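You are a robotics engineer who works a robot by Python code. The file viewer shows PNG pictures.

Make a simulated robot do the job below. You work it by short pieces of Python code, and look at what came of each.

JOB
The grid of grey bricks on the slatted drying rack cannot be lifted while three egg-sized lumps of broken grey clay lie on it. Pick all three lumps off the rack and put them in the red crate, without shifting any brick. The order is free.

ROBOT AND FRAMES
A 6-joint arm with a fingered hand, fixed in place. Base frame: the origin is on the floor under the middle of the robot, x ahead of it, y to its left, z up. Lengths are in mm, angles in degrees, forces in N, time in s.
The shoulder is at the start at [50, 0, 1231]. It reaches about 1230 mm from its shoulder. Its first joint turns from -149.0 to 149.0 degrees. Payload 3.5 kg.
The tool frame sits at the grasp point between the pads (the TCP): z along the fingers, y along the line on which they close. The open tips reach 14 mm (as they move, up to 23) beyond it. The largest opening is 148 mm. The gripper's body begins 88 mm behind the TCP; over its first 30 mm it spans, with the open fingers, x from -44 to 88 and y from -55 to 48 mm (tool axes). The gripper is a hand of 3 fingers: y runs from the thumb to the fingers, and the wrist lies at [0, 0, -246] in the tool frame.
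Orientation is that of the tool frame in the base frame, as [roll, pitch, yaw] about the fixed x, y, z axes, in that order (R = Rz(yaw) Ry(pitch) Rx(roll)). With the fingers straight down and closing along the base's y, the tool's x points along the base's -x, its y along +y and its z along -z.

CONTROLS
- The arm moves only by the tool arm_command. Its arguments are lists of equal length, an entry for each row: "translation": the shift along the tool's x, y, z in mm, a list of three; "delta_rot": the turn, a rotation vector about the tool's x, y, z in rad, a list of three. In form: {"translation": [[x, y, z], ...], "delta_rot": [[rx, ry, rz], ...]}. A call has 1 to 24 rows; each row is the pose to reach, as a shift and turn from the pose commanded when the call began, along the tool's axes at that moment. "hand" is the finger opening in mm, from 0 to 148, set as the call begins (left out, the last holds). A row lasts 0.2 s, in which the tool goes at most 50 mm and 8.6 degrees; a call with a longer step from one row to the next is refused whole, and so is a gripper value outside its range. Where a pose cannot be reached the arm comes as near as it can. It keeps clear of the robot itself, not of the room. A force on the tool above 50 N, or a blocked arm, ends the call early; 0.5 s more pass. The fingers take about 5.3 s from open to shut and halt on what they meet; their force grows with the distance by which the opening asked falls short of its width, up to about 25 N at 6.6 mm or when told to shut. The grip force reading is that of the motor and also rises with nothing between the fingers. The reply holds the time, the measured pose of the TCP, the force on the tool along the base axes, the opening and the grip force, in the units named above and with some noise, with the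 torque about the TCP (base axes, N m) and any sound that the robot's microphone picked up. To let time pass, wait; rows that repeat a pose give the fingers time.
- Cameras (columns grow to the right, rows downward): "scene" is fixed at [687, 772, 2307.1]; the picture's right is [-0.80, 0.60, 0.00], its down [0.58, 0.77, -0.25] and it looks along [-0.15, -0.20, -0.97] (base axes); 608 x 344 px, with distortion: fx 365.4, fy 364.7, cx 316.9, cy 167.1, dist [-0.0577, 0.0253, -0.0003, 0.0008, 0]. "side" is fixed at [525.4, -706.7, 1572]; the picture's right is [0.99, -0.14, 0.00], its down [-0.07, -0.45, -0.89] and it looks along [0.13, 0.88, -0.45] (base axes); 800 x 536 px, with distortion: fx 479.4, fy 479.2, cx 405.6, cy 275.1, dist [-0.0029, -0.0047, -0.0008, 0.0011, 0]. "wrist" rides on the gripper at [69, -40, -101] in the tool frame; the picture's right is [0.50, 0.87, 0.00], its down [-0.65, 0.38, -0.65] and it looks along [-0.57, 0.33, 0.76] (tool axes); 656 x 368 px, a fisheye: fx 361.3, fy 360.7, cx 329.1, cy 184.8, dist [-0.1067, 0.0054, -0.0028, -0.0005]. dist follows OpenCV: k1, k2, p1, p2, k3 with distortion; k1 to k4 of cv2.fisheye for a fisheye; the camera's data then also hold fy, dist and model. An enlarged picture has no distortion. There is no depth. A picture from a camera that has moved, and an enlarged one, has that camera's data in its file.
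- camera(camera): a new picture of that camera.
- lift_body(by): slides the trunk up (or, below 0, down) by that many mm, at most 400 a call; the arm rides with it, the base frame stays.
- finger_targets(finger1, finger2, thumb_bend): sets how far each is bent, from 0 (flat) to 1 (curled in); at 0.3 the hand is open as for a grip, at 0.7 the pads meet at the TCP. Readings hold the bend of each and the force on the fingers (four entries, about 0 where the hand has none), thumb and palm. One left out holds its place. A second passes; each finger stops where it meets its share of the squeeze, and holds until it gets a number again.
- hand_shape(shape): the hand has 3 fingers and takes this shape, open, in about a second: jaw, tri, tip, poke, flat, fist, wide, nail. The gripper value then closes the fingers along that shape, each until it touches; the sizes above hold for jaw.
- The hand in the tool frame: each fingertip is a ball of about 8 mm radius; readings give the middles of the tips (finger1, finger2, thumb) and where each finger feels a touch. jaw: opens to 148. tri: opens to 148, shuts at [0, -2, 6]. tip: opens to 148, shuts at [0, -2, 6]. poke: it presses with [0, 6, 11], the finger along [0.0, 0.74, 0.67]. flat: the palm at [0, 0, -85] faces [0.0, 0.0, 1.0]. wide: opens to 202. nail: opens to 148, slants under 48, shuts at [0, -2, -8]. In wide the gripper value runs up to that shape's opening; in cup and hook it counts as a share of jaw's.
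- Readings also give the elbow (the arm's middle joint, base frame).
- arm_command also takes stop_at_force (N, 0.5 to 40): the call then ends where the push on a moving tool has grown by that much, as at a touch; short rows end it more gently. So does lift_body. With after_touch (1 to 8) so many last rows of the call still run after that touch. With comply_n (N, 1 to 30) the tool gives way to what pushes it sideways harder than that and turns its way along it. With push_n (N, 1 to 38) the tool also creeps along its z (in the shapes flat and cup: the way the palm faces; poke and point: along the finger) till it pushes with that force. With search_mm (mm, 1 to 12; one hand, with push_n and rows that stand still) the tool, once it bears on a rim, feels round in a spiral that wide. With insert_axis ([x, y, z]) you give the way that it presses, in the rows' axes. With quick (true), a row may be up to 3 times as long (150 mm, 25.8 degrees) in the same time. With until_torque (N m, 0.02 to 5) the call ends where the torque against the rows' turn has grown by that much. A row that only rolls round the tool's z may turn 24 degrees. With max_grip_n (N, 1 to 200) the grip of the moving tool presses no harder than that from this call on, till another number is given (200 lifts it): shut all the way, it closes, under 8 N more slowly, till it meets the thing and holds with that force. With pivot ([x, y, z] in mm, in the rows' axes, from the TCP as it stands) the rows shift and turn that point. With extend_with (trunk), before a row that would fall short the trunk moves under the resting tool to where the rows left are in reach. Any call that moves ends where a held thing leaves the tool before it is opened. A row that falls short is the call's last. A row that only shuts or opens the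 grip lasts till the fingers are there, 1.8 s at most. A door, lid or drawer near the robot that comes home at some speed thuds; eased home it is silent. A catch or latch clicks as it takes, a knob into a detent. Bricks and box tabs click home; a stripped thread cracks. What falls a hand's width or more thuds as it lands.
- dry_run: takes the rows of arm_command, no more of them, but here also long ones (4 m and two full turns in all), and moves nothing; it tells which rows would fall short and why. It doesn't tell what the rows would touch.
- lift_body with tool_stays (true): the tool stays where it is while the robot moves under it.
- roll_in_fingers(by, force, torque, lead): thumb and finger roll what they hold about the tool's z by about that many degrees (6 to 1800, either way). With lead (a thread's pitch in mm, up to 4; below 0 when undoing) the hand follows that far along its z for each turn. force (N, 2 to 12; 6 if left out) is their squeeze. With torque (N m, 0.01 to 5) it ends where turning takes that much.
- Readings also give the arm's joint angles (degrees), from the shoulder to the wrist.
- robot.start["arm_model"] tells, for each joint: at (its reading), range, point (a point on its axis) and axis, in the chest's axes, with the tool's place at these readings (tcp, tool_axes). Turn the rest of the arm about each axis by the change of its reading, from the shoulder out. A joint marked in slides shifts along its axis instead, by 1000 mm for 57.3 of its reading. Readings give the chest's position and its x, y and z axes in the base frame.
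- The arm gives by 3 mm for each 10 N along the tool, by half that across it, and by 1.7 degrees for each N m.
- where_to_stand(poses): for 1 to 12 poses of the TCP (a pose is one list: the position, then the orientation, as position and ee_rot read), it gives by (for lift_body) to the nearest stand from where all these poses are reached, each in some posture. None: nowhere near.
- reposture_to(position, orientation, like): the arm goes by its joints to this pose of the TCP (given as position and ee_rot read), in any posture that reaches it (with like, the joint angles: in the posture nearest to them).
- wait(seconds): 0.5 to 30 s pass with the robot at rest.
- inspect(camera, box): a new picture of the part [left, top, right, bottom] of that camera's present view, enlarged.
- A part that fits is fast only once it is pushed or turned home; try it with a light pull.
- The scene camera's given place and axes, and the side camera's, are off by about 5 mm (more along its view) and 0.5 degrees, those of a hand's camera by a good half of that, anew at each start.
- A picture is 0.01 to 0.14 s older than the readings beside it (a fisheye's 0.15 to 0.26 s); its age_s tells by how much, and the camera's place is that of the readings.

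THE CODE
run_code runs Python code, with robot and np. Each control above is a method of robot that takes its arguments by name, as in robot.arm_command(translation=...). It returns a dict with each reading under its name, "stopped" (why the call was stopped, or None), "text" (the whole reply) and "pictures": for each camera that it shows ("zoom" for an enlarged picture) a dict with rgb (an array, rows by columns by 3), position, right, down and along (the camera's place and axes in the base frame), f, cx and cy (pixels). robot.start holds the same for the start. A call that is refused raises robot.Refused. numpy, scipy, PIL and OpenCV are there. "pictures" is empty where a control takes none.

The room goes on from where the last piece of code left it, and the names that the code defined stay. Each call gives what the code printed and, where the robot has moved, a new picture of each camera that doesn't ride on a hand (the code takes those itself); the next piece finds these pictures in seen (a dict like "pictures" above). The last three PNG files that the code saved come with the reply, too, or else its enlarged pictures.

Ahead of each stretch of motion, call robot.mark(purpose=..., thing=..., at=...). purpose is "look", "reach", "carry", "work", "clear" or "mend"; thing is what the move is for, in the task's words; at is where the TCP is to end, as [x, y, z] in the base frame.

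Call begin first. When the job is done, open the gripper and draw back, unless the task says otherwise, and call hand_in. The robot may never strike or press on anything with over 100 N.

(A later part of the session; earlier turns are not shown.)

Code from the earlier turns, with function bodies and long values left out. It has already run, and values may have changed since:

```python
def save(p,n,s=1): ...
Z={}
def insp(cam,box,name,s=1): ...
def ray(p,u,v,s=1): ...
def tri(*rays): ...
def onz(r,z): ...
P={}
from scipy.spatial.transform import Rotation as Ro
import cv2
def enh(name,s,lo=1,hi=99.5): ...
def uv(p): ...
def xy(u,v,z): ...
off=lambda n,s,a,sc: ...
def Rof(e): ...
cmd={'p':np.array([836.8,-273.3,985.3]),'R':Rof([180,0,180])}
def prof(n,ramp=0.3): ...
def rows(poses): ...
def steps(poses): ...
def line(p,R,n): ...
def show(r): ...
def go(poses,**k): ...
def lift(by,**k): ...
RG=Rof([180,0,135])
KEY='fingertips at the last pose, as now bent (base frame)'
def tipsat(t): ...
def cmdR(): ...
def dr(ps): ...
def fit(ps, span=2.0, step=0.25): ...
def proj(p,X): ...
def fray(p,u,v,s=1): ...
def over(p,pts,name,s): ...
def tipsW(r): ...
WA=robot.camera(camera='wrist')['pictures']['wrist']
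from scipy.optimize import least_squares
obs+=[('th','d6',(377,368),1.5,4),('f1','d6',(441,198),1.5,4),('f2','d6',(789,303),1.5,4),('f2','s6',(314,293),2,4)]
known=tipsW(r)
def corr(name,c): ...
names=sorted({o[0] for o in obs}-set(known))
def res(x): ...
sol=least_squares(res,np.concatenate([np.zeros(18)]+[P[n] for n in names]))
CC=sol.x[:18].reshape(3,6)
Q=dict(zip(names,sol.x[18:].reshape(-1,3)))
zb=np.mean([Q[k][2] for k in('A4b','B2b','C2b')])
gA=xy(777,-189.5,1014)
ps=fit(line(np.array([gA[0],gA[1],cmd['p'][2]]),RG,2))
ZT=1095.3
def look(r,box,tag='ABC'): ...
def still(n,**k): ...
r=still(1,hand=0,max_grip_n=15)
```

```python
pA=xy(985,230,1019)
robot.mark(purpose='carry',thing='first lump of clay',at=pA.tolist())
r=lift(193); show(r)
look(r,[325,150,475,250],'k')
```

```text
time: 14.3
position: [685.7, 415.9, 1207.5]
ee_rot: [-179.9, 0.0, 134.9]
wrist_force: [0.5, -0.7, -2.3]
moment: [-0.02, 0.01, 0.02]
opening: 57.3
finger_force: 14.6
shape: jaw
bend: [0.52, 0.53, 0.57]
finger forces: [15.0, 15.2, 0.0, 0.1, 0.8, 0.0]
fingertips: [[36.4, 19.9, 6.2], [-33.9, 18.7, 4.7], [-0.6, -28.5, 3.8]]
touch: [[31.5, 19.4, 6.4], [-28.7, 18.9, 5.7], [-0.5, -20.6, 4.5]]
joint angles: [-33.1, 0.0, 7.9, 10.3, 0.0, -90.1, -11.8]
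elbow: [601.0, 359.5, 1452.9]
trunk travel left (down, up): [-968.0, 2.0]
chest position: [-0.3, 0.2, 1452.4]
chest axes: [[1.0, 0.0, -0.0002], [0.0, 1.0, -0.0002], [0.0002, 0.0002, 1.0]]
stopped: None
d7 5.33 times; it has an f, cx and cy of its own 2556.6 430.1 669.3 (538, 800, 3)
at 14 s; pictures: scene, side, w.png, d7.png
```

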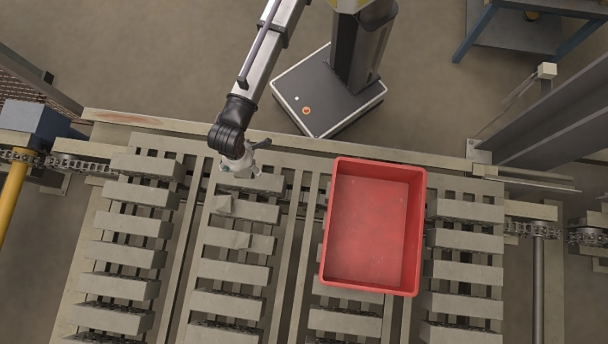

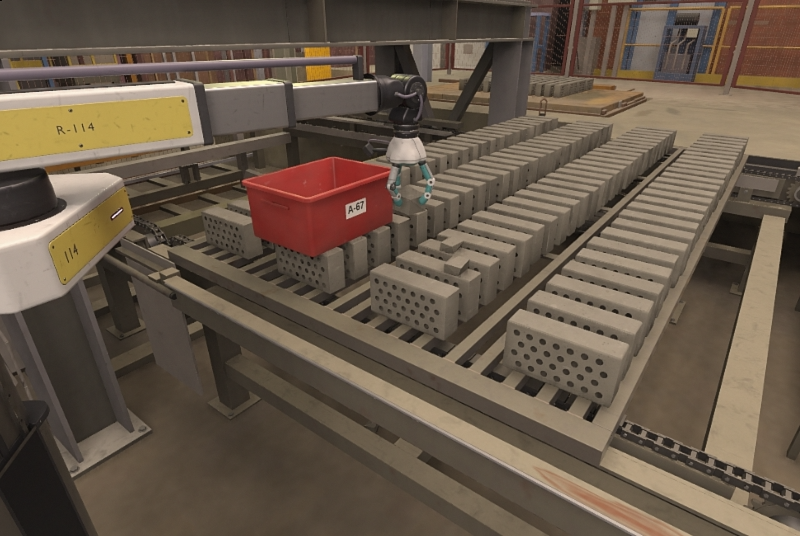

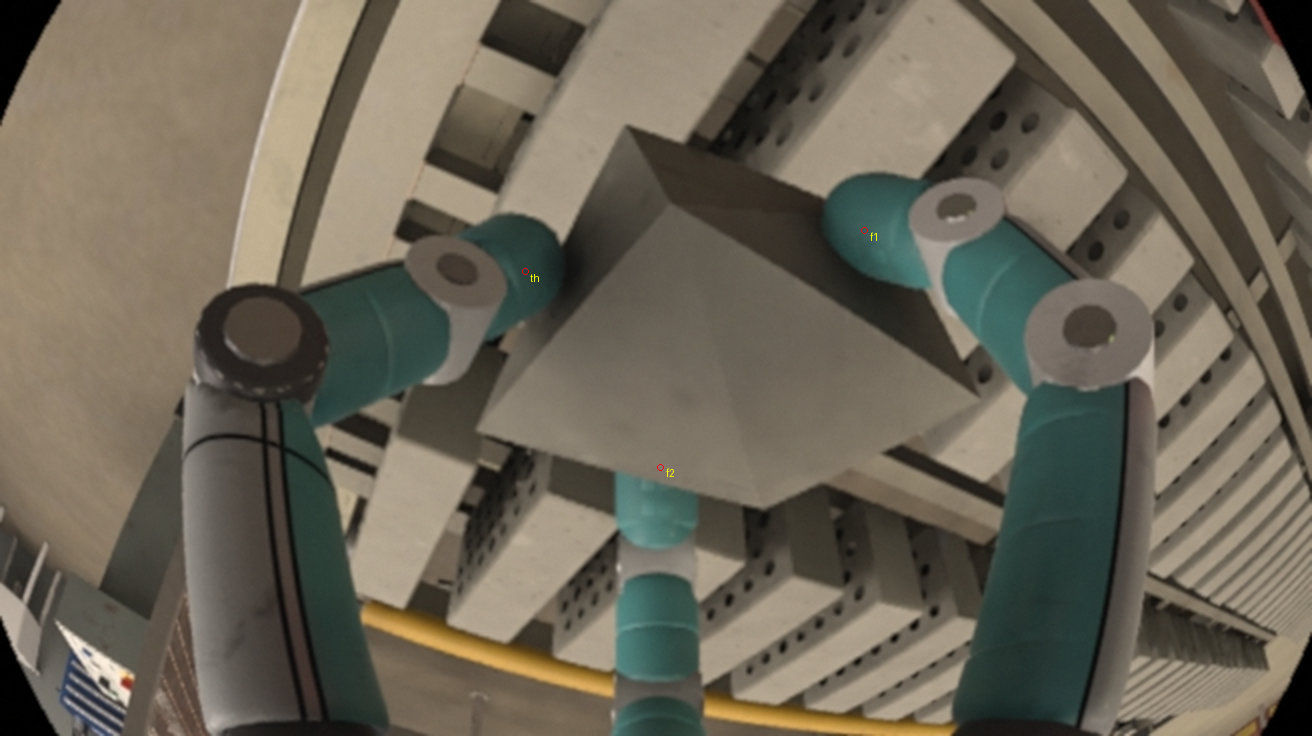

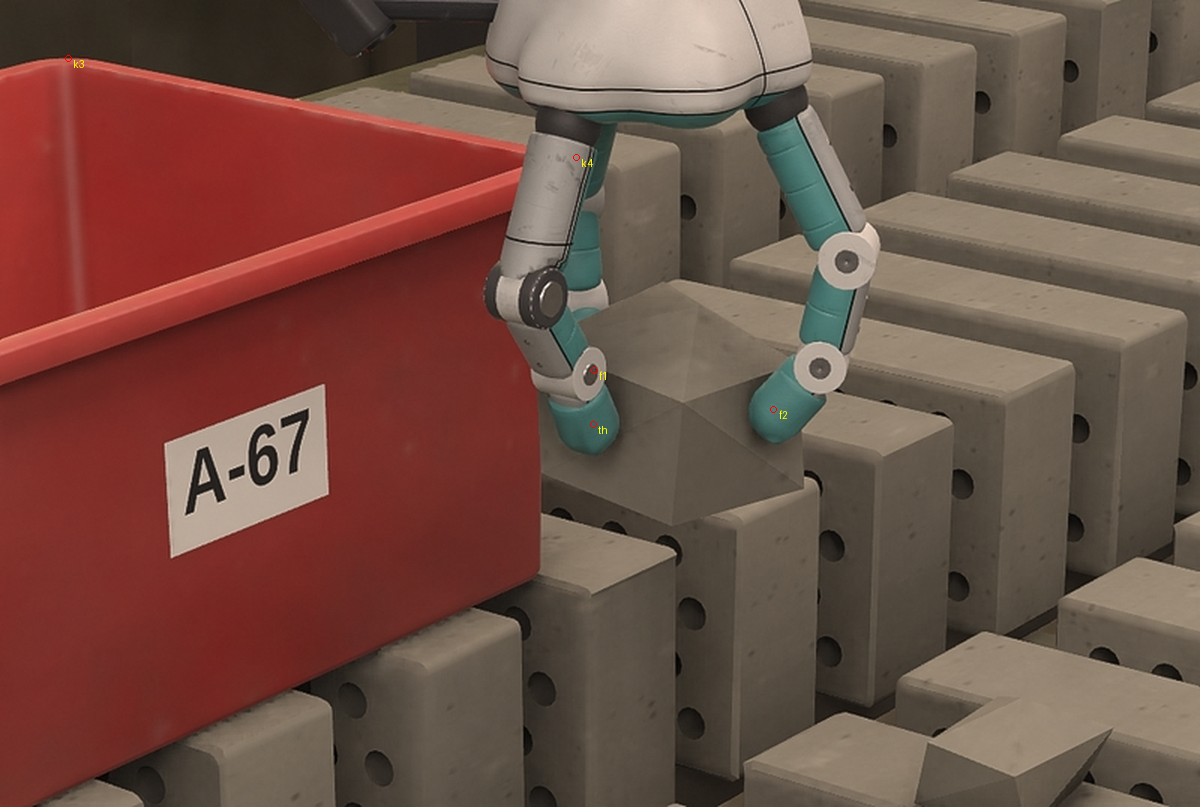

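```python
W1=Z['w']
r=robot.wait(seconds=0.5); show(r)
W2=robot.camera(camera='wrist')['pictures']['wrist']
g1,g2=[cv2.cvtColor(np.array(w['rgb']).astype('uint8'),cv2.COLOR_RGB2GRAY) for w in(W1,W2)]
p0=np.array([[672,205],[980,395],[762,508],[478,430],[628,124]],np.float32)/2
p1,st,_=cv2.calcOpticalFlowPyrLK(g1,g2,p0,None,winSize=(15,15),maxLevel=1); print((p1-p0).round(2).tolist())
save(W2,'w.png',2)
```

```text
time: 14.8
position: [685.8, 416.2, 1207.5]
ee_rot: [-179.9, 0.0, 134.9]
wrist_force: [-0.1, 0.2, -2.1]
mean force: [0.11, 0.16, -2.99]
moment: [-0.01, 0.04, -0.03]
opening: 56.9
finger_force: 15.1
shape: jaw
bend: [0.52, 0.53, 0.57]
finger forces: [15.0, 15.0, 0.0, 0.0, 0.7, 0.1]
fingertips: [[36.4, 19.9, 6.2], [-33.9, 18.7, 4.7], [-0.6, -28.5, 3.8]]
touch: [[32.3, 20.3, 6.0], [-28.4, 18.7, 5.8], [-0.9, -20.7, 4.9]]
joint angles: [-33.1, 0.0, 7.9, 10.3, 0.0, -90.1, -11.8]
elbow: [600.6, 360.3, 1453.9]
trunk travel left (down, up): [-968.0, 2.0]
chest position: [-0.3, 0.2, 1452.4]
chest axes: [[1.0, 0.0, -0.0002], [0.0, 1.0, -0.0002], [0.0002, 0.0002, 1.0]]
stopped: None
[[0.20000000298023224, -1.4800000190734863], [-1.0, 0.17000000178813934], [-0.28999999165534973, 1.2699999809265137], [-0.3799999952316284, -1.2400000095367432], [2.2799999713897705, 0.5400000214576721]]
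at 15 s; pictures: scene, side, w.png
```

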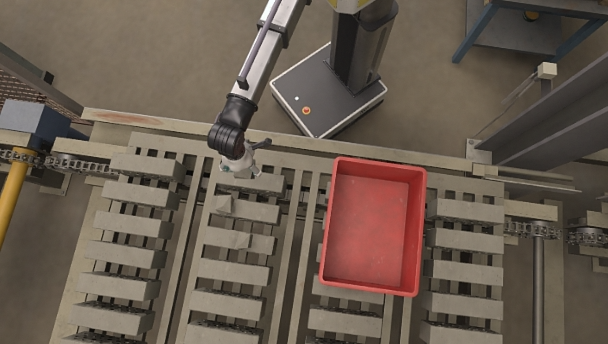

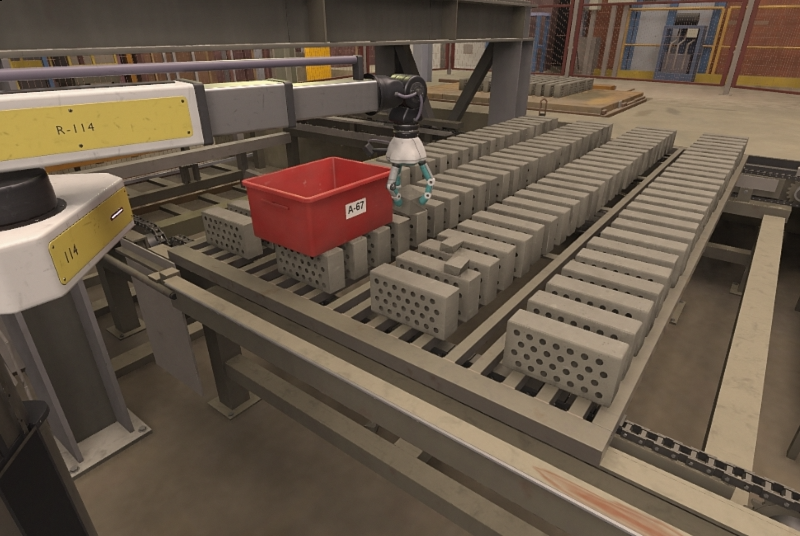

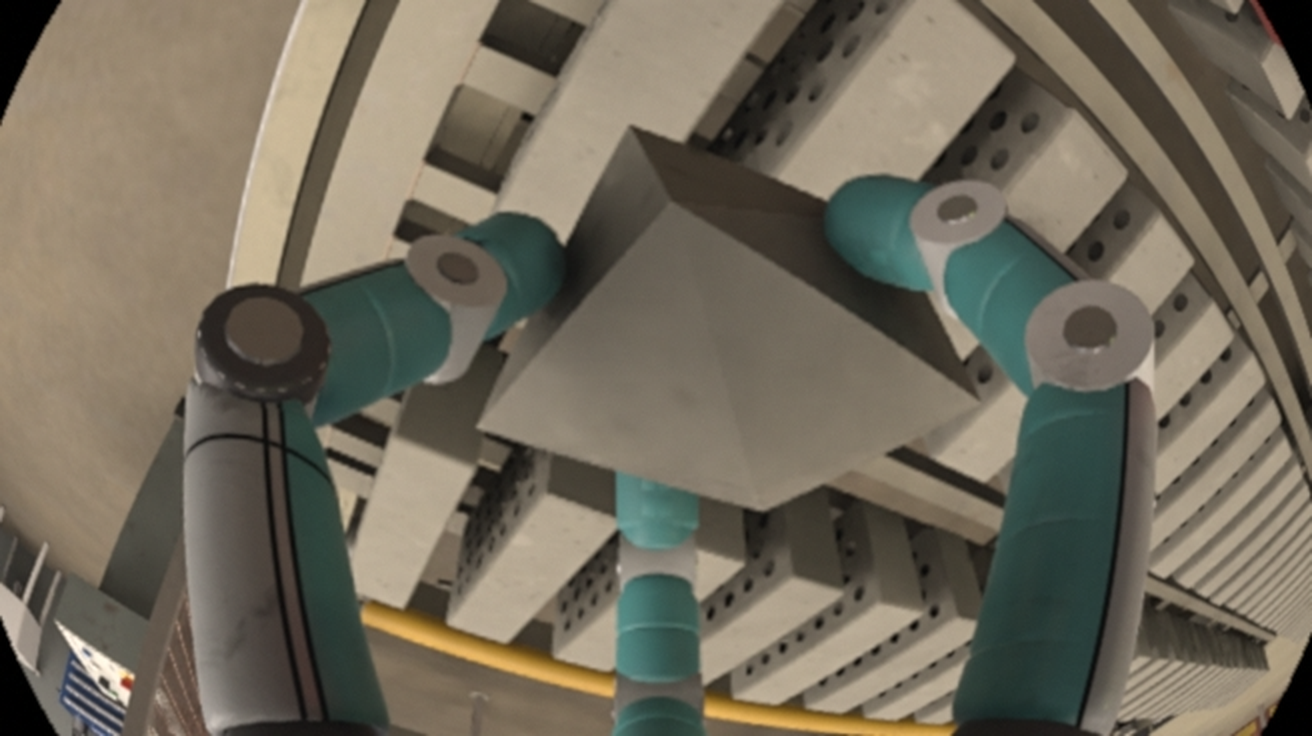

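```python
Z['w']=robot.camera(camera='wrist')['pictures']['wrist']
g3=cv2.cvtColor(np.array(Z['w']['rgb']).astype('uint8'),cv2.COLOR_RGB2GRAY)
p2,st,_=cv2.calcOpticalFlowPyrLK(g2,g3,p1,None,winSize=(15,15),maxLevel=1); print((p2-p1).round(2).tolist())
insp('side',[375,172,445,219],'d8'); enh('d8',1.5)
def fitpose(L,ob,r,g):
    ks=[k for k in Q if k[0]==L]; M={k:RG.inv().apply(Q[k]-g) for k in ks}
    Rt=Rof(r['ee_rot']); pt=np.array(r['position'])
    def W(x,k): return pt+Rt.apply(Ro.from_rotvec(x[3:]).apply(M[k])+x[:3])
    f=lambda x: np.concatenate([(proj(corr(cn,CC),W(x,k))+0.5)*s-0.5-a for k,cn,a,s in ob])
    s=least_squares(f,np.zeros(6)); print('shift',s.x[:3],'rot',np.degrees(s.x[3:]),'res',s.fun)
    T={k:Ro.from_rotvec(s.x[3:]).apply(M[k])+s.x[:3] for k in ks}
    return T,{k:W(s.x,k) for k in ks}
ob=[('A2','w',(672,202),2),('A3','w',(980,399),2),('A4','w',(761,511),2),('A1','w',(479,428),2),('A2b','w',(632,125),2),('A1','d7',(686,402),1.5),('A1b','d7',(675,526),1.5),('A4b','d7',(804,488),1.5),('A3','d7',(667,281),1.5)]
TA,WAp=fitpose('A',ob,r,np.array([685.9,415.4,1015.3]))
for k in sorted(TA): print(k,TA[k])
over(corr('d8',CC),WAp,'d8o.png',1.5)
```

```text
[[0.46000000834465027, 1.2599999904632568], [0.7099999785423279, 0.8199999928474426], [0.09000000357627869, -0.2800000011920929], [0.550000011920929, -0.019999999552965164], [-0.6100000143051147, -0.5]]
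d8 11.43 times; it has an f, cx and cy of its own 5478.2 349.9 1178.6 (538, 800, 3)
shift [-1.7  8.1  5.4] rot [-0.3  8.9  0.4] res [ 3.9  2.2 -3.7  1.2  1.1  0.4  4.7 -3.1 -6.9  2.1 -3.2  3.2 -2.8 -0.3
  1.4 -5.  -3.1  1. ]
A1 [-30.1 -23.2  -6.5]
A1b [-22.9 -18.4  34.2]
A2 [ 31.  -16.7 -12. ]
A2b [ 24.  -22.8  26.9]
A3 [ 29.3  46.8 -17.4]
A3b [33.  37.2 25.1]
A4 [-27.2  41.   -4.1]
A4b [-30.3  41.7  35.6]
at 15 s; pictures: d8.png, d8o.png
```

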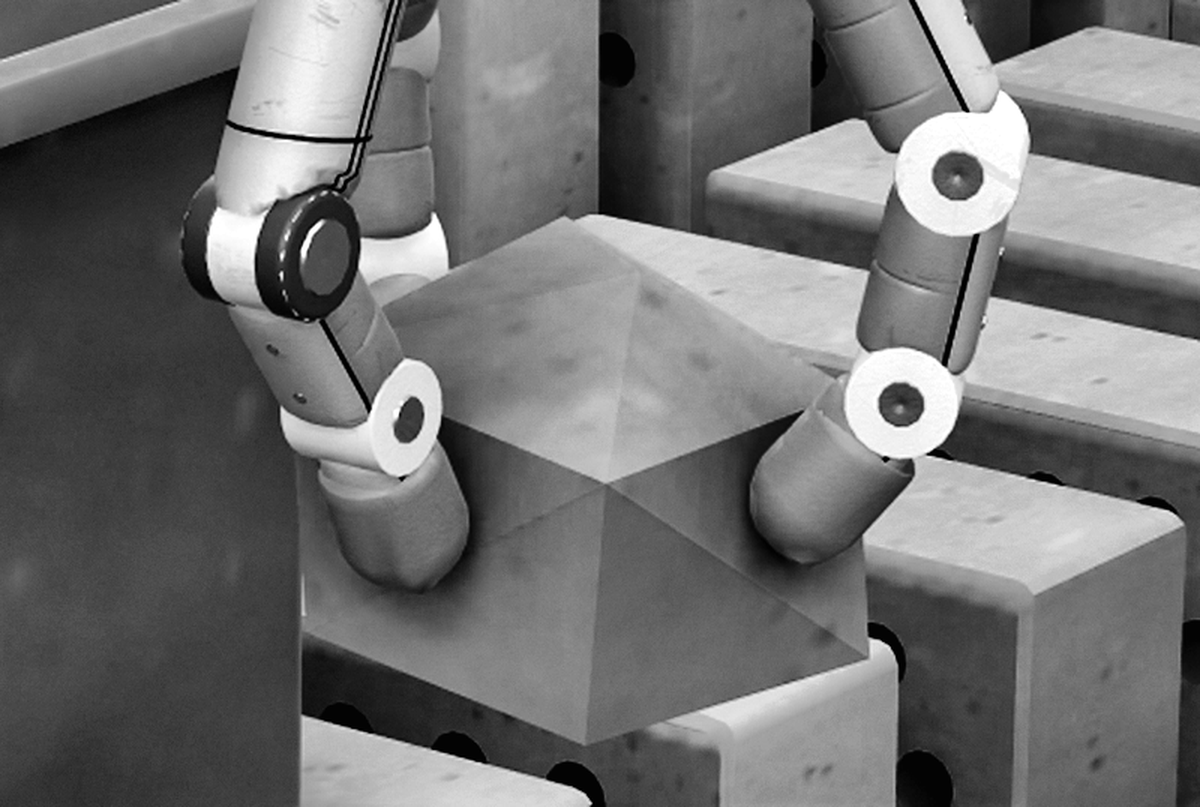

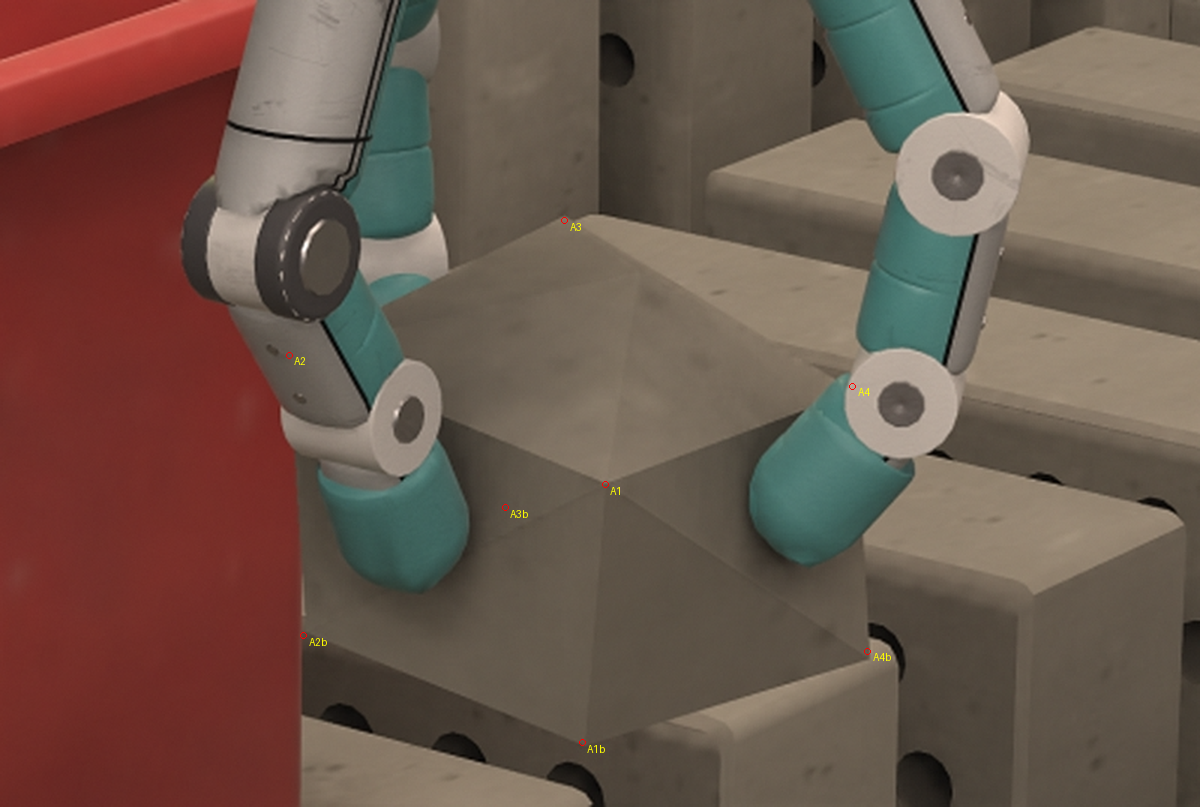

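```python
for a in((748,165),(712,611),(440,122),(388,563)): print(uv(onz(ray(corr('s3',CC),*a,2),994)))
LW=245.7
def arc(p,n,tilt,tend=0.92):
    out=[]; p0=cmd['p']
    for i in range(1,n+1):
        t=i/n; a=min(t/tend,1); s=0.5-0.5*np.cos(np.pi*a)
        th=np.radians(tilt)*np.sin(np.pi*t**1.2)**1.5 if i<n else 0.
        q=p0+(np.array([p[0],p[1],p0[2]])-p0)*s+[0,0,LW*(1-np.cos(th))]
        out.append((q,RG*Ro.from_rotvec([-th,0,0])))
    return out
def clearance(ps,T):
    from scipy.spatial.transform import Slerp
    q=[(cmd['p'],cmd['R'])]+ps; best=1e9
    for (a,Ra),(b,Rb) in zip(q,q[1:]):
        for s in np.linspace(0,1,6):
            W=np.array([uv(a+(b-a)*s+Slerp([0,1],Ro.concatenate([Ra,Rb]))(s).apply(t)) for t in T])
            if W[:,1].max()>70 and W[:,1].min()<108: best=min(best,W[:,2].min()-1171)
    return best
cmd['R']=cmdR(); print(cmd['R'].as_euler('xyz',degrees=True).tolist(),cmd['p'])
pA=xy(985,228,1029)
ps=arc(pA,22,38); print(steps(ps),clearance(ps,list(TA.values())))
for p,R in ps: print(uv(p),uv(R.apply([0,0,100])), np.hypot(*((p-R.apply([0,0,LW]))[:2]-[50,0])).round())
psA=fit(ps)
```

```text
[721.2 364.3 994. ]
[1087.5  362.8  994. ]
[719.6  98.8 994. ]
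[1085.9  101.8  994. ]
[180.0, 0.0, 135.0135046617973] [ 683.4  415.4 1207. ]
(np.float64(36.777897442778546), np.float64(5.826912343331713)) 44.83694643539047
[ 778.3 -187.  1207. ] [   1.4   -0.  -100. ] 755.0
[ 782.  -179.5 1207.3] [  4.9  -0.  -99.9] 749.0
[ 788.1 -167.3 1208.2] [ 10.   -0.  -99.5] 740.0
[ 796.4 -150.5 1210.3] [ 16.4  -0.  -98.6] 730.0
[ 806.8 -129.7 1214. ] [ 23.7  -0.  -97.2] 719.0
[ 818.9 -105.3 1219.4] [ 31.3  -0.  -95. ] 710.0
[ 832.6  -77.9 1226.4] [ 38.9  -0.  -92.1] 703.0
[ 847.4  -48.2 1234.5] [ 46.   -0.  -88.8] 699.0
[ 863.   -16.9 1242.9] [ 52.   -0.  -85.4] 700.0
[ 879.1   15.4 1250.4] [ 56.7  -0.  -82.3] 706.0
[ 895.2   47.7 1256. ] [ 59.9  -0.  -80. ] 717.0
[ 910.9   79.3 1258.9] [ 61.5  -0.  -78.9] 734.0
[ 926.   109.5 1258.3] [ 61.2  -0.  -79.1] 754.0
[ 939.9  137.5 1254.3] [ 59.   -0.  -80.7] 779.0
[ 952.5  162.7 1247.4] [ 54.9  -0.  -83.6] 807.0
[ 963.3  184.4 1238.4] [ 48.9  -0.  -87.2] 837.0
[ 972.1  202.2 1228.7] [ 41.1  -0.  -91.2] 869.0
[ 978.8  215.5 1219.9] [ 32.   -0.  -94.7] 900.0
[ 983.1  224.1 1213.2] [ 22.2  -0.  -97.5] 930.0
[ 984.9  227.9 1209. ] [ 12.7  -0.  -99.2] 955.0
[ 985.   228.  1207.3] [  4.6  -0.  -99.9] 975.0
[ 985.  228. 1207.] [   0.   -0. -100.] 985.0
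ok dz [-2.0, -1.75, -1.5, -1.25, -1.0, -0.75, -0.5, -0.25, 0.0, 0.25, 0.5, 0.75]
at 15 s; pictures: scene, side
```

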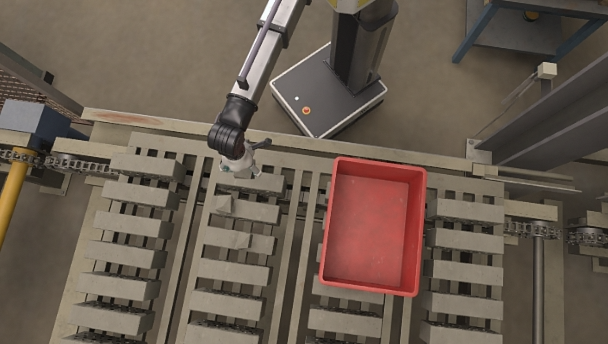

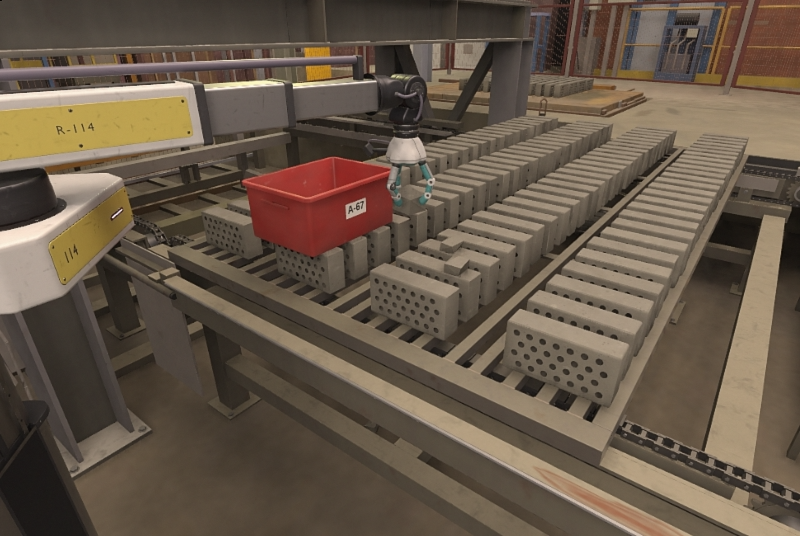

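```python
ps=arc(pA,22,34); print(steps(ps),clearance(ps,list(TA.values()))); ps=fit(ps)
robot.mark(purpose='carry',thing='first lump of clay',at=pA.tolist())
z0=cmd['p'][2]; r=go(ps); show(r); cmd['p'][2]=z0
look(r,[240,110,420,230],'k')
```

```text
(np.float64(36.510534634415606), np.float64(5.213553149296792)) 35.377716048175444
ok dz [-2.0, -1.75, -1.5, -1.25, -1.0, -0.75, -0.5, -0.25, 0.0, 0.25, 0.5, 0.75]
time: 19.7
position: [536.0, 858.0, 1207.5]
ee_rot: [-179.9, -0.1, 134.9]
wrist_force: [0.0, 0.1, -3.1]
moment: [-0.03, 0.04, -0.01]
opening: 56.9
finger_force: 14.7
shape: jaw
bend: [0.52, 0.53, 0.57]
finger forces: [13.5, 13.1, 0.1, 0.0, 5.2, 0.1]
fingertips: [[35.5, 19.2, 6.7], [-34.8, 18.6, 6.1], [-0.5, -27.2, 3.7]]
touch: [[31.6, 18.9, 5.8], [-30.3, 17.7, 5.7], [-1.0, -21.8, 3.9]]
joint angles: [-60.4, 0.0, 15.3, 15.9, 0.2, -90.0, 15.4]
elbow: [486.5, 771.6, 1451.4]
joints allow a turn about the tool's z of: [150.0, -180.0]
trunk travel left (down, up): [-968.0, 2.0]
chest position: [-0.3, 0.7, 1452.5]
chest axes: [[1.0, 0.0, -0.0002], [0.0, 1.0, -0.0006], [0.0002, 0.0006, 1.0]]
stopped: None
d7 4.44 times; it has an f, cx and cy of its own 2127.0 736.1 735.3 (538, 800, 3)
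at 20 s; pictures: scene, side, w.png, d7.png
```

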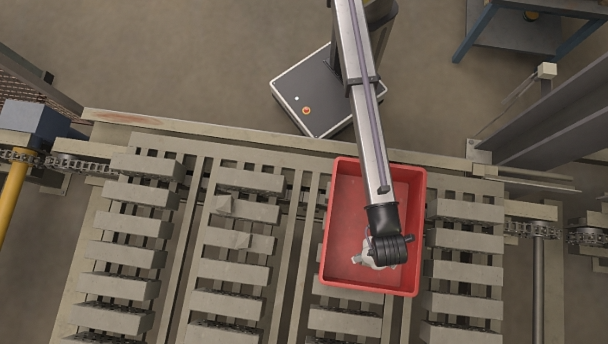

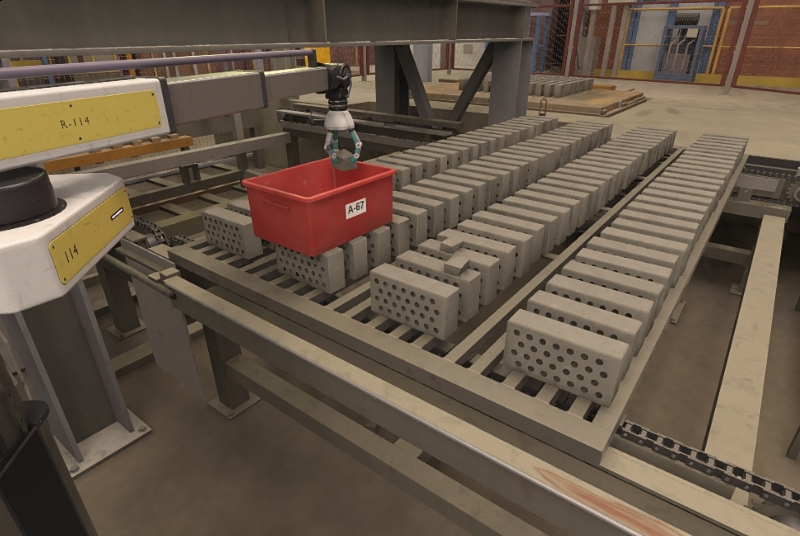

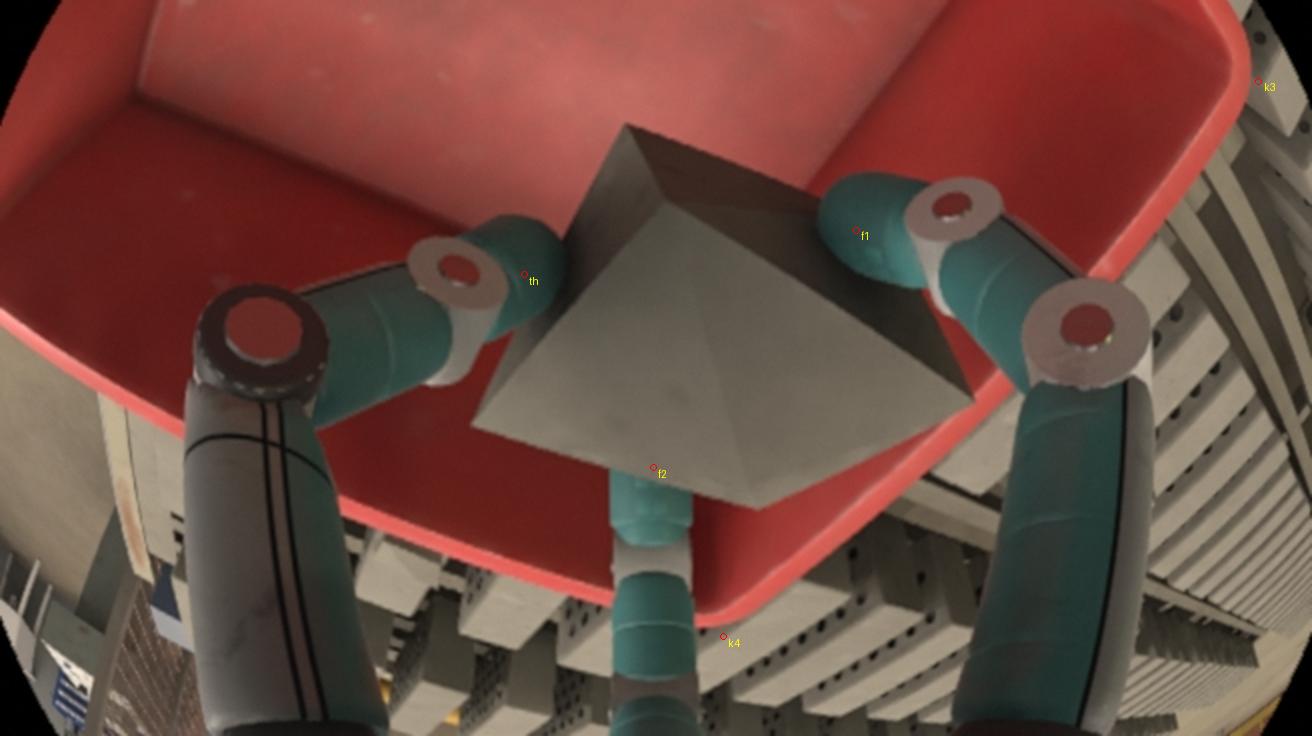

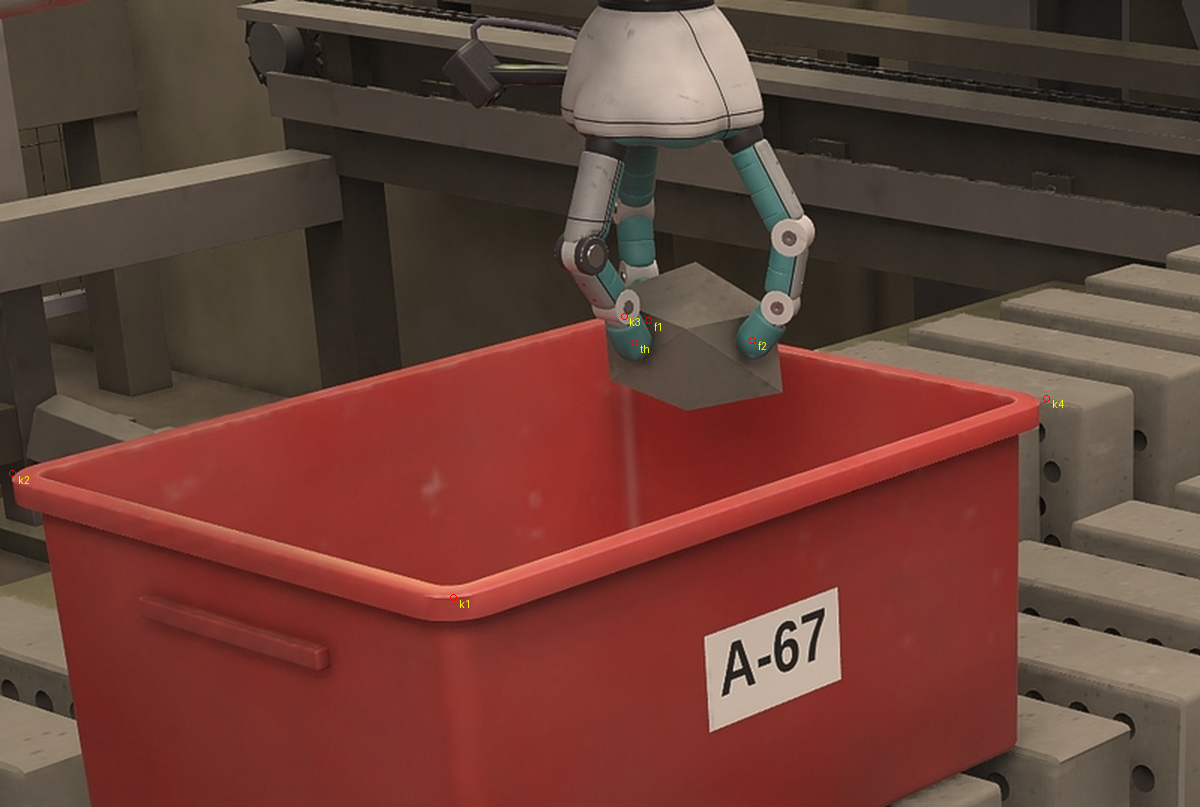

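```python
r=lift(1046-cmd['p'][2]); print(r['position'],r['wrist_force'],r['stopped'])
if r['stopped'] is None:
    r=lift(-19,stop_at_force=3); show(r)
look(r,[240,110,420,230],'k')
```

```text
[536.7, 856.2, 1046.5] [-0.2, -0.1, -2.6] None
!! lift not at goal
time: 23.9
position: [536.2, 856.3, 1031.4]
ee_rot: [179.9, -0.1, 135.0]
wrist_force: [0.3, 0.6, -4.0]
moment: [-0.05, 0.01, 0.0]
opening: 57.3
finger_force: 15.0
shape: jaw
bend: [0.52, 0.53, 0.57]
finger forces: [14.5, 14.7, 0.0, 0.0, 3.0, 0.0]
fingertips: [[35.9, 19.6, 5.5], [-33.2, 18.8, 4.8], [-0.1, -27.2, 2.6]]
touch: [[31.4, 20.4, 6.1], [-30.4, 18.0, 6.0], [-0.9, -21.7, 4.7]]
joint angles: [-60.4, 0.0, 15.3, 15.9, 0.1, -89.9, 15.4]
elbow: [488.1, 769.4, 1278.5]
trunk travel left (down, up): [-791.0, 179.0]
chest position: [-0.2, 0.3, 1278.5]
chest axes: [[1.0, 0.0, -0.0001], [0.0, 1.0, -0.0004], [0.0001, 0.0004, 1.0]]
stopped: the force on the tool changed by as much as was asked; the commanded pose is now the measured one
stopped: the force on the tool changed by as much as was asked; the commanded pose is now the measured one
d7 4.44 times; it has an f, cx and cy of its own 2127.0 736.1 735.3 (538, 800, 3)
at 24 s; pictures: scene, side, w.png, d7.png
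```

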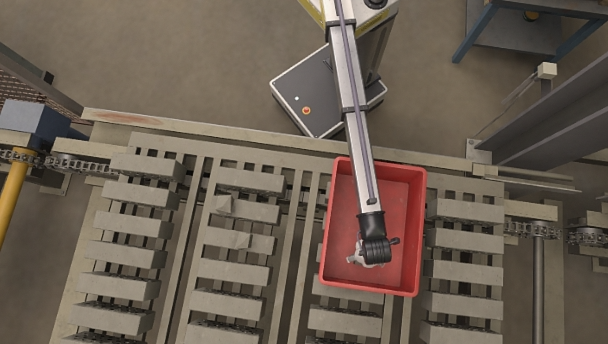

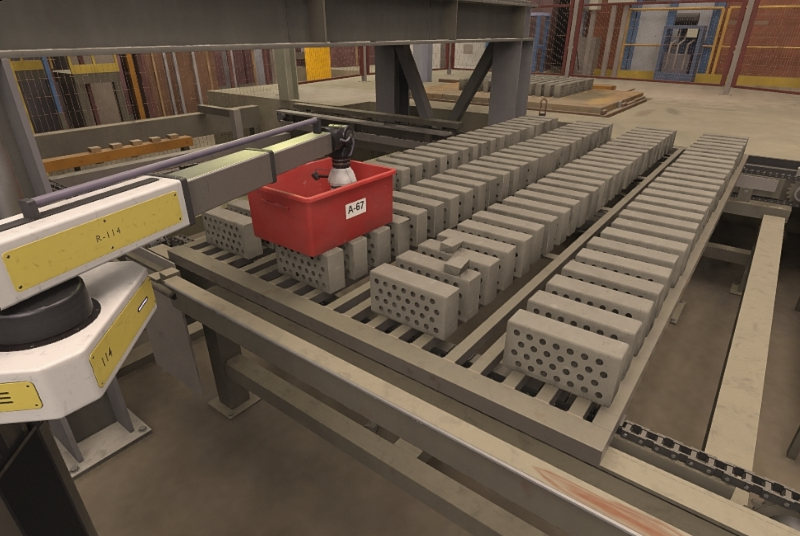

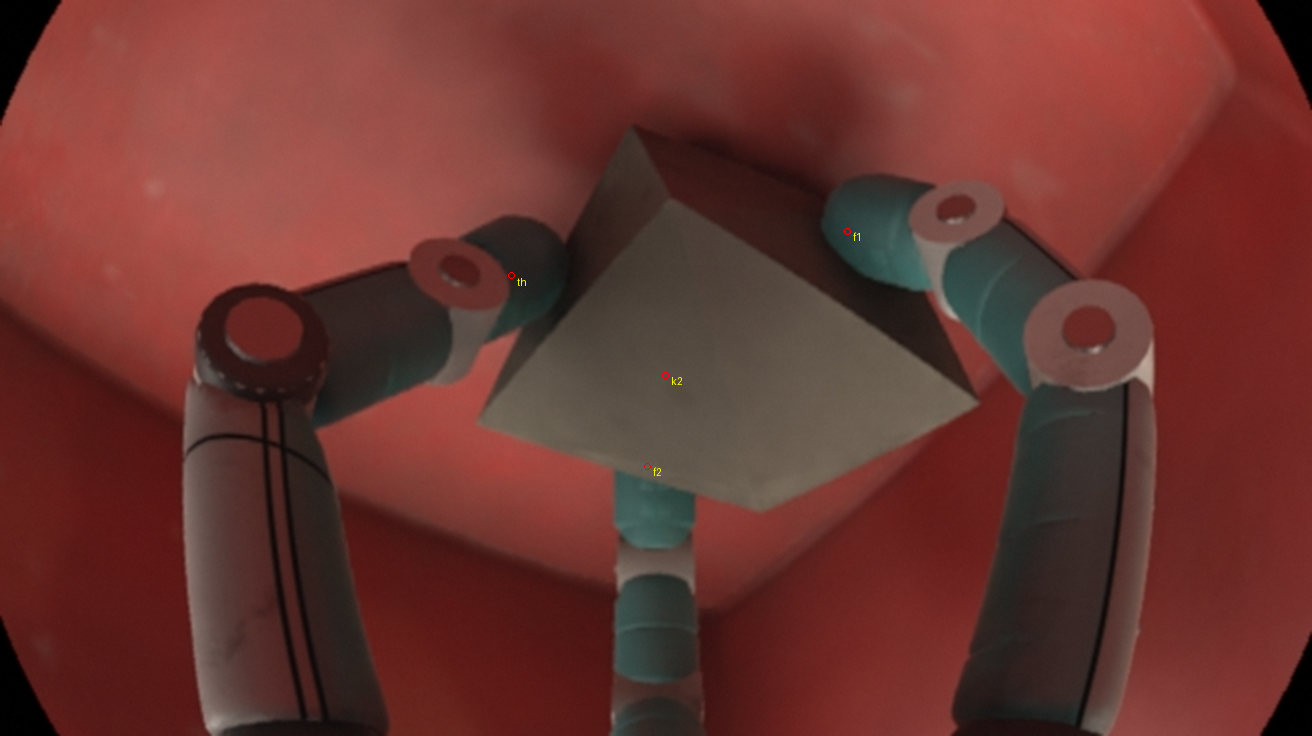

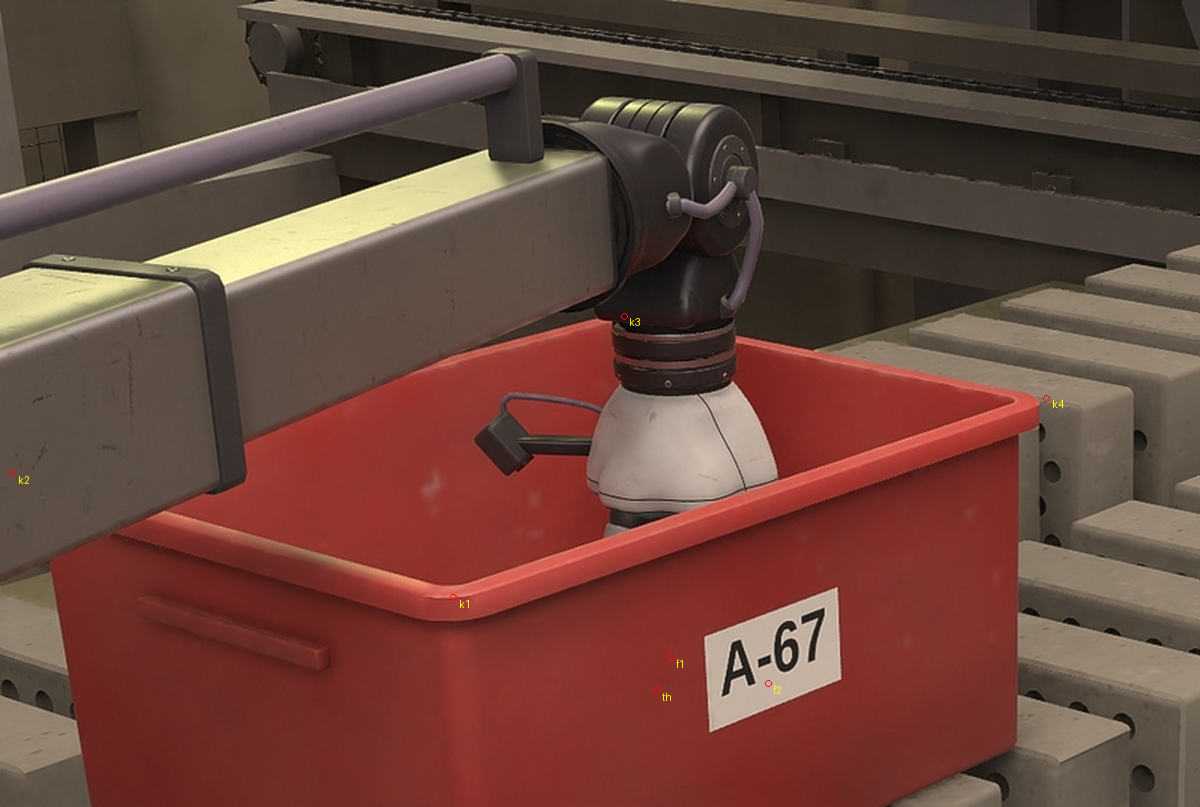

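```python
robot.mark(purpose='clear',thing='first lump of clay',at=[pA[0],pA[1],1207])
r=still(1,hand=104); print(r['opening'],r['finger forces'],r['fingertips'],r.get('sound'),r['time'])
if r['opening']>90:
    r=lift(1207-cmd['p'][2]-1); show(r)
    look(r,[240,110,420,230],'k')
```

```text
106.7 [0.0, 0.1, 0.0, 0.1, 0.1, 0.1] [[52.9, 30.5, 5.7], [-54.0, 30.5, 6.1], [-0.4, -59.1, 6.7]] None 25.9
time: 28.4
position: [536.5, 856.6, 1204.1]
ee_rot: [179.9, -0.2, 135.0]
wrist_force: [-0.4, 0.2, 0.9]
moment: [0.0, 0.0, -0.02]
opening: 106.0
finger_force: 0.0
shape: jaw
bend: [0.42, 0.41, 0.41]
finger forces: [0.1, 0.0, 0.1, 0.0, 0.1, 0.0]
fingertips: [[52.2, 29.1, 5.8], [-54.0, 30.5, 6.1], [-0.4, -59.1, 6.7]]
joint angles: [-60.4, 0.0, 15.3, 15.9, 0.1, -89.9, 15.4]
elbow: [487.6, 769.5, 1453.0]
trunk travel left (down, up): [-965.0, 5.0]
chest position: [-0.3, -0.2, 1449.8]
chest axes: [[1.0, 0.0, 0.0], [0.0, 1.0, -0.0003], [0.0, 0.0003, 1.0]]
stopped: None
d7 4.44 times; it has an f, cx and cy of its own 2127.0 736.1 735.3 (538, 800, 3)
at 28 s; pictures: scene, side, w.png, d7.png
```

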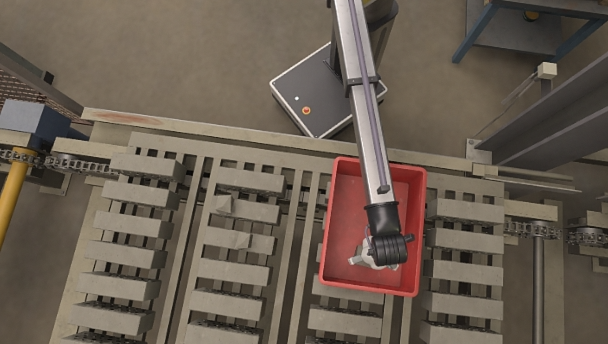

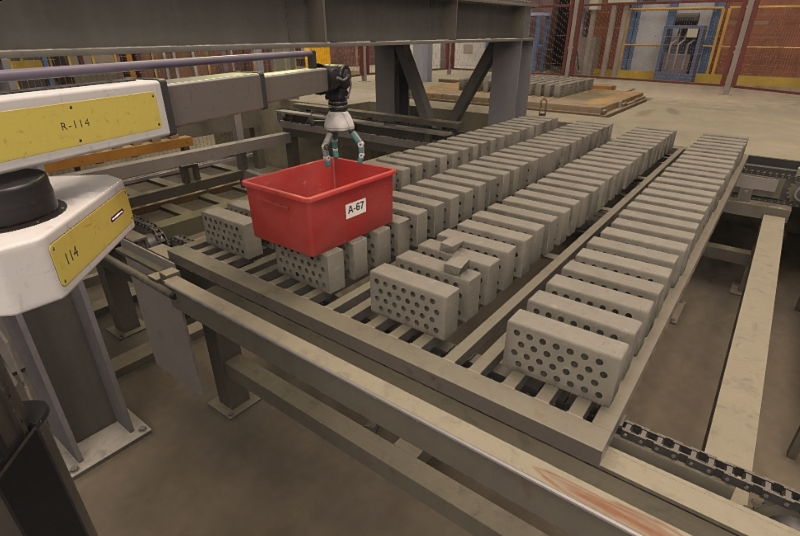

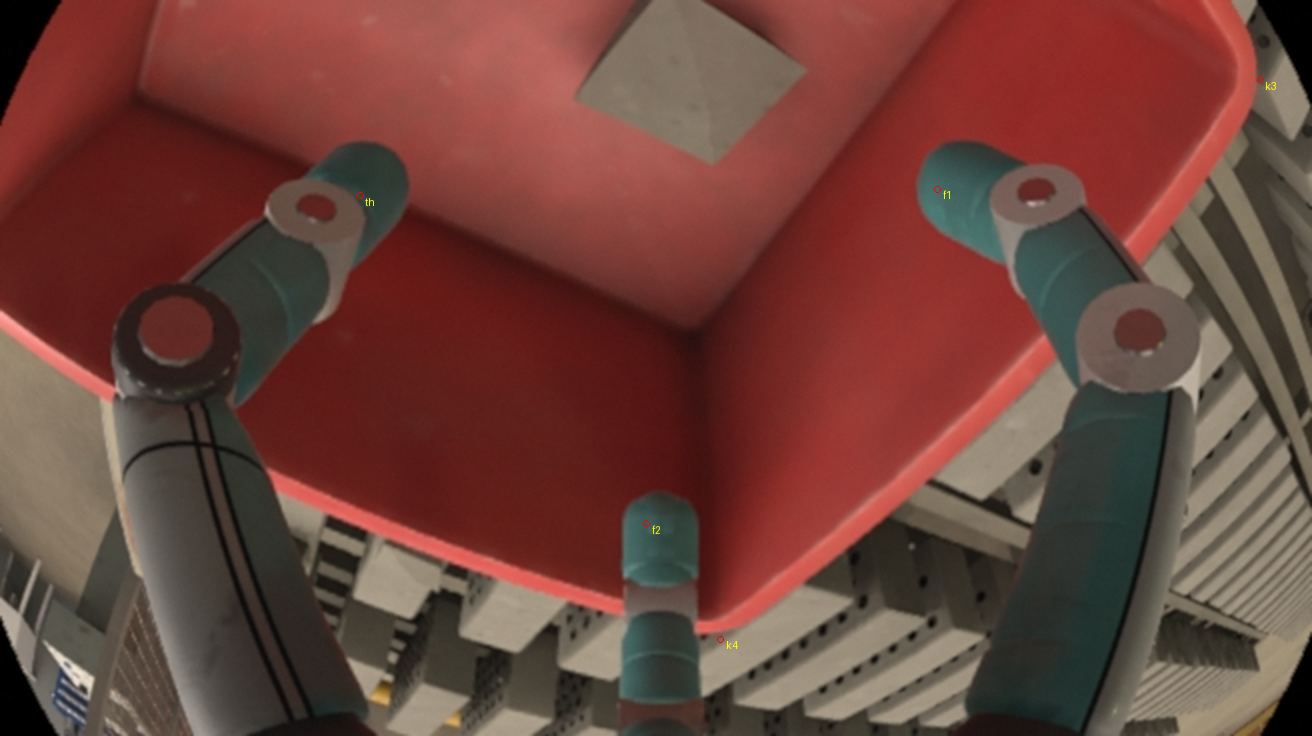

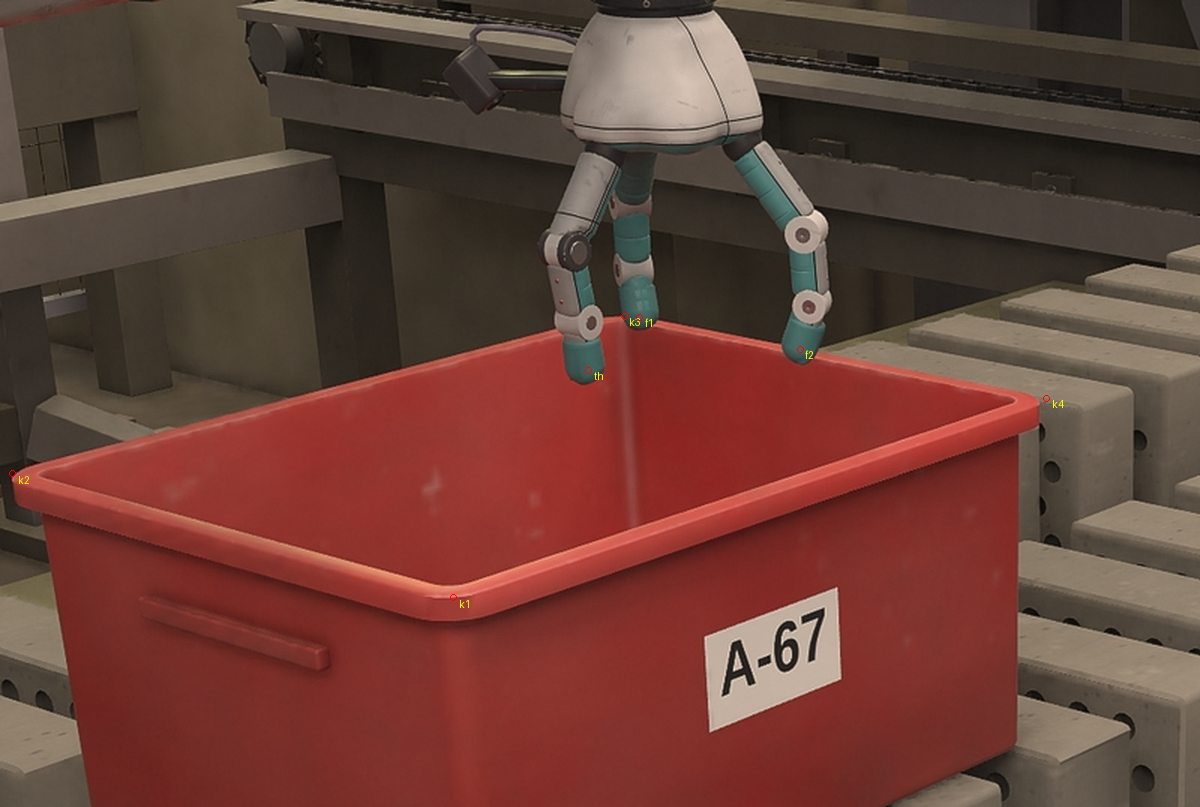

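```python
def sync():
    cmd['R']=cmdR(); acc=[]; rng=np.random.default_rng(0)
    for rv in ([0,0,0],[0,0,np.pi-1e-3],[np.pi-1e-3,0,0],[0,np.pi-1e-3,0]):
        t=rng.uniform(-1,1,3)
        acc.append(np.array(robot.dry_run(translation=[t.tolist()],delta_rot=[rv])[KEY]).mean(0)-cmd['R'].apply(t))
    p=np.mean(acc,0); print('sync',cmd['p'],'->',p,cmd['R'].as_euler('xyz',degrees=True).round(2).tolist()); cmd['p']=p
sync()
gB=xy(885,-278.5,1010)
ps=line(np.array([gB[0],gB[1],cmd['p'][2]]),RG,15); print(steps(ps)); ps=fit(ps,3,0.5)
if ps:
    robot.mark(purpose='reach',thing='second lump of clay',at=gB.tolist())
    r=go(ps,hand=92); show(r)
    look(r,[400,170,520,290],'BC')
```

```text
sync [ 535.3  857.7 1206. ] -> [ 536.3  856.2 1205. ] [179.91, -0.13, 134.99]
(np.float64(43.75241088058151), np.float64(0.013240630528948234))
ok dz [-2.5, -2.0, -1.5, -1.0, -0.5, 0.0, 0.5, 1.0]
time: 31.7
position: [820.3, 428.0, 1204.1]
ee_rot: [179.9, -0.2, 135.0]
wrist_force: [-0.1, 0.0, -0.2]
moment: [-0.02, -0.01, 0.02]
opening: 92.0
finger_force: 0.0
shape: jaw
bend: [0.45, 0.45, 0.45]
finger forces: [0.0, 0.0, 0.0, 0.0, 0.0, 0.0]
fingertips: [[46.0, 27.1, 5.8], [-47.7, 25.8, 6.7], [-0.4, -54.3, 5.9]]
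joint angles: [-29.0, 0.0, 12.4, 12.9, 0.3, -90.0, -16.0]
elbow: [733.1, 380.5, 1449.9]
joints allow a turn about the tool's z of: [180.0, -150.0]
trunk travel left (down, up): [-965.0, 5.0]
chest position: [-0.2, -0.5, 1449.8]
chest axes: [[1.0, 0.0, 0.0], [0.0, 1.0, -0.0001], [0.0, 0.0001, 1.0]]
stopped: None
d7 4.48 times; it has an f, cx and cy of its own 2147.0 156.5 470.5 (538, 800, 3)
at 32 s; pictures: scene, side, w.png, d7.png
```

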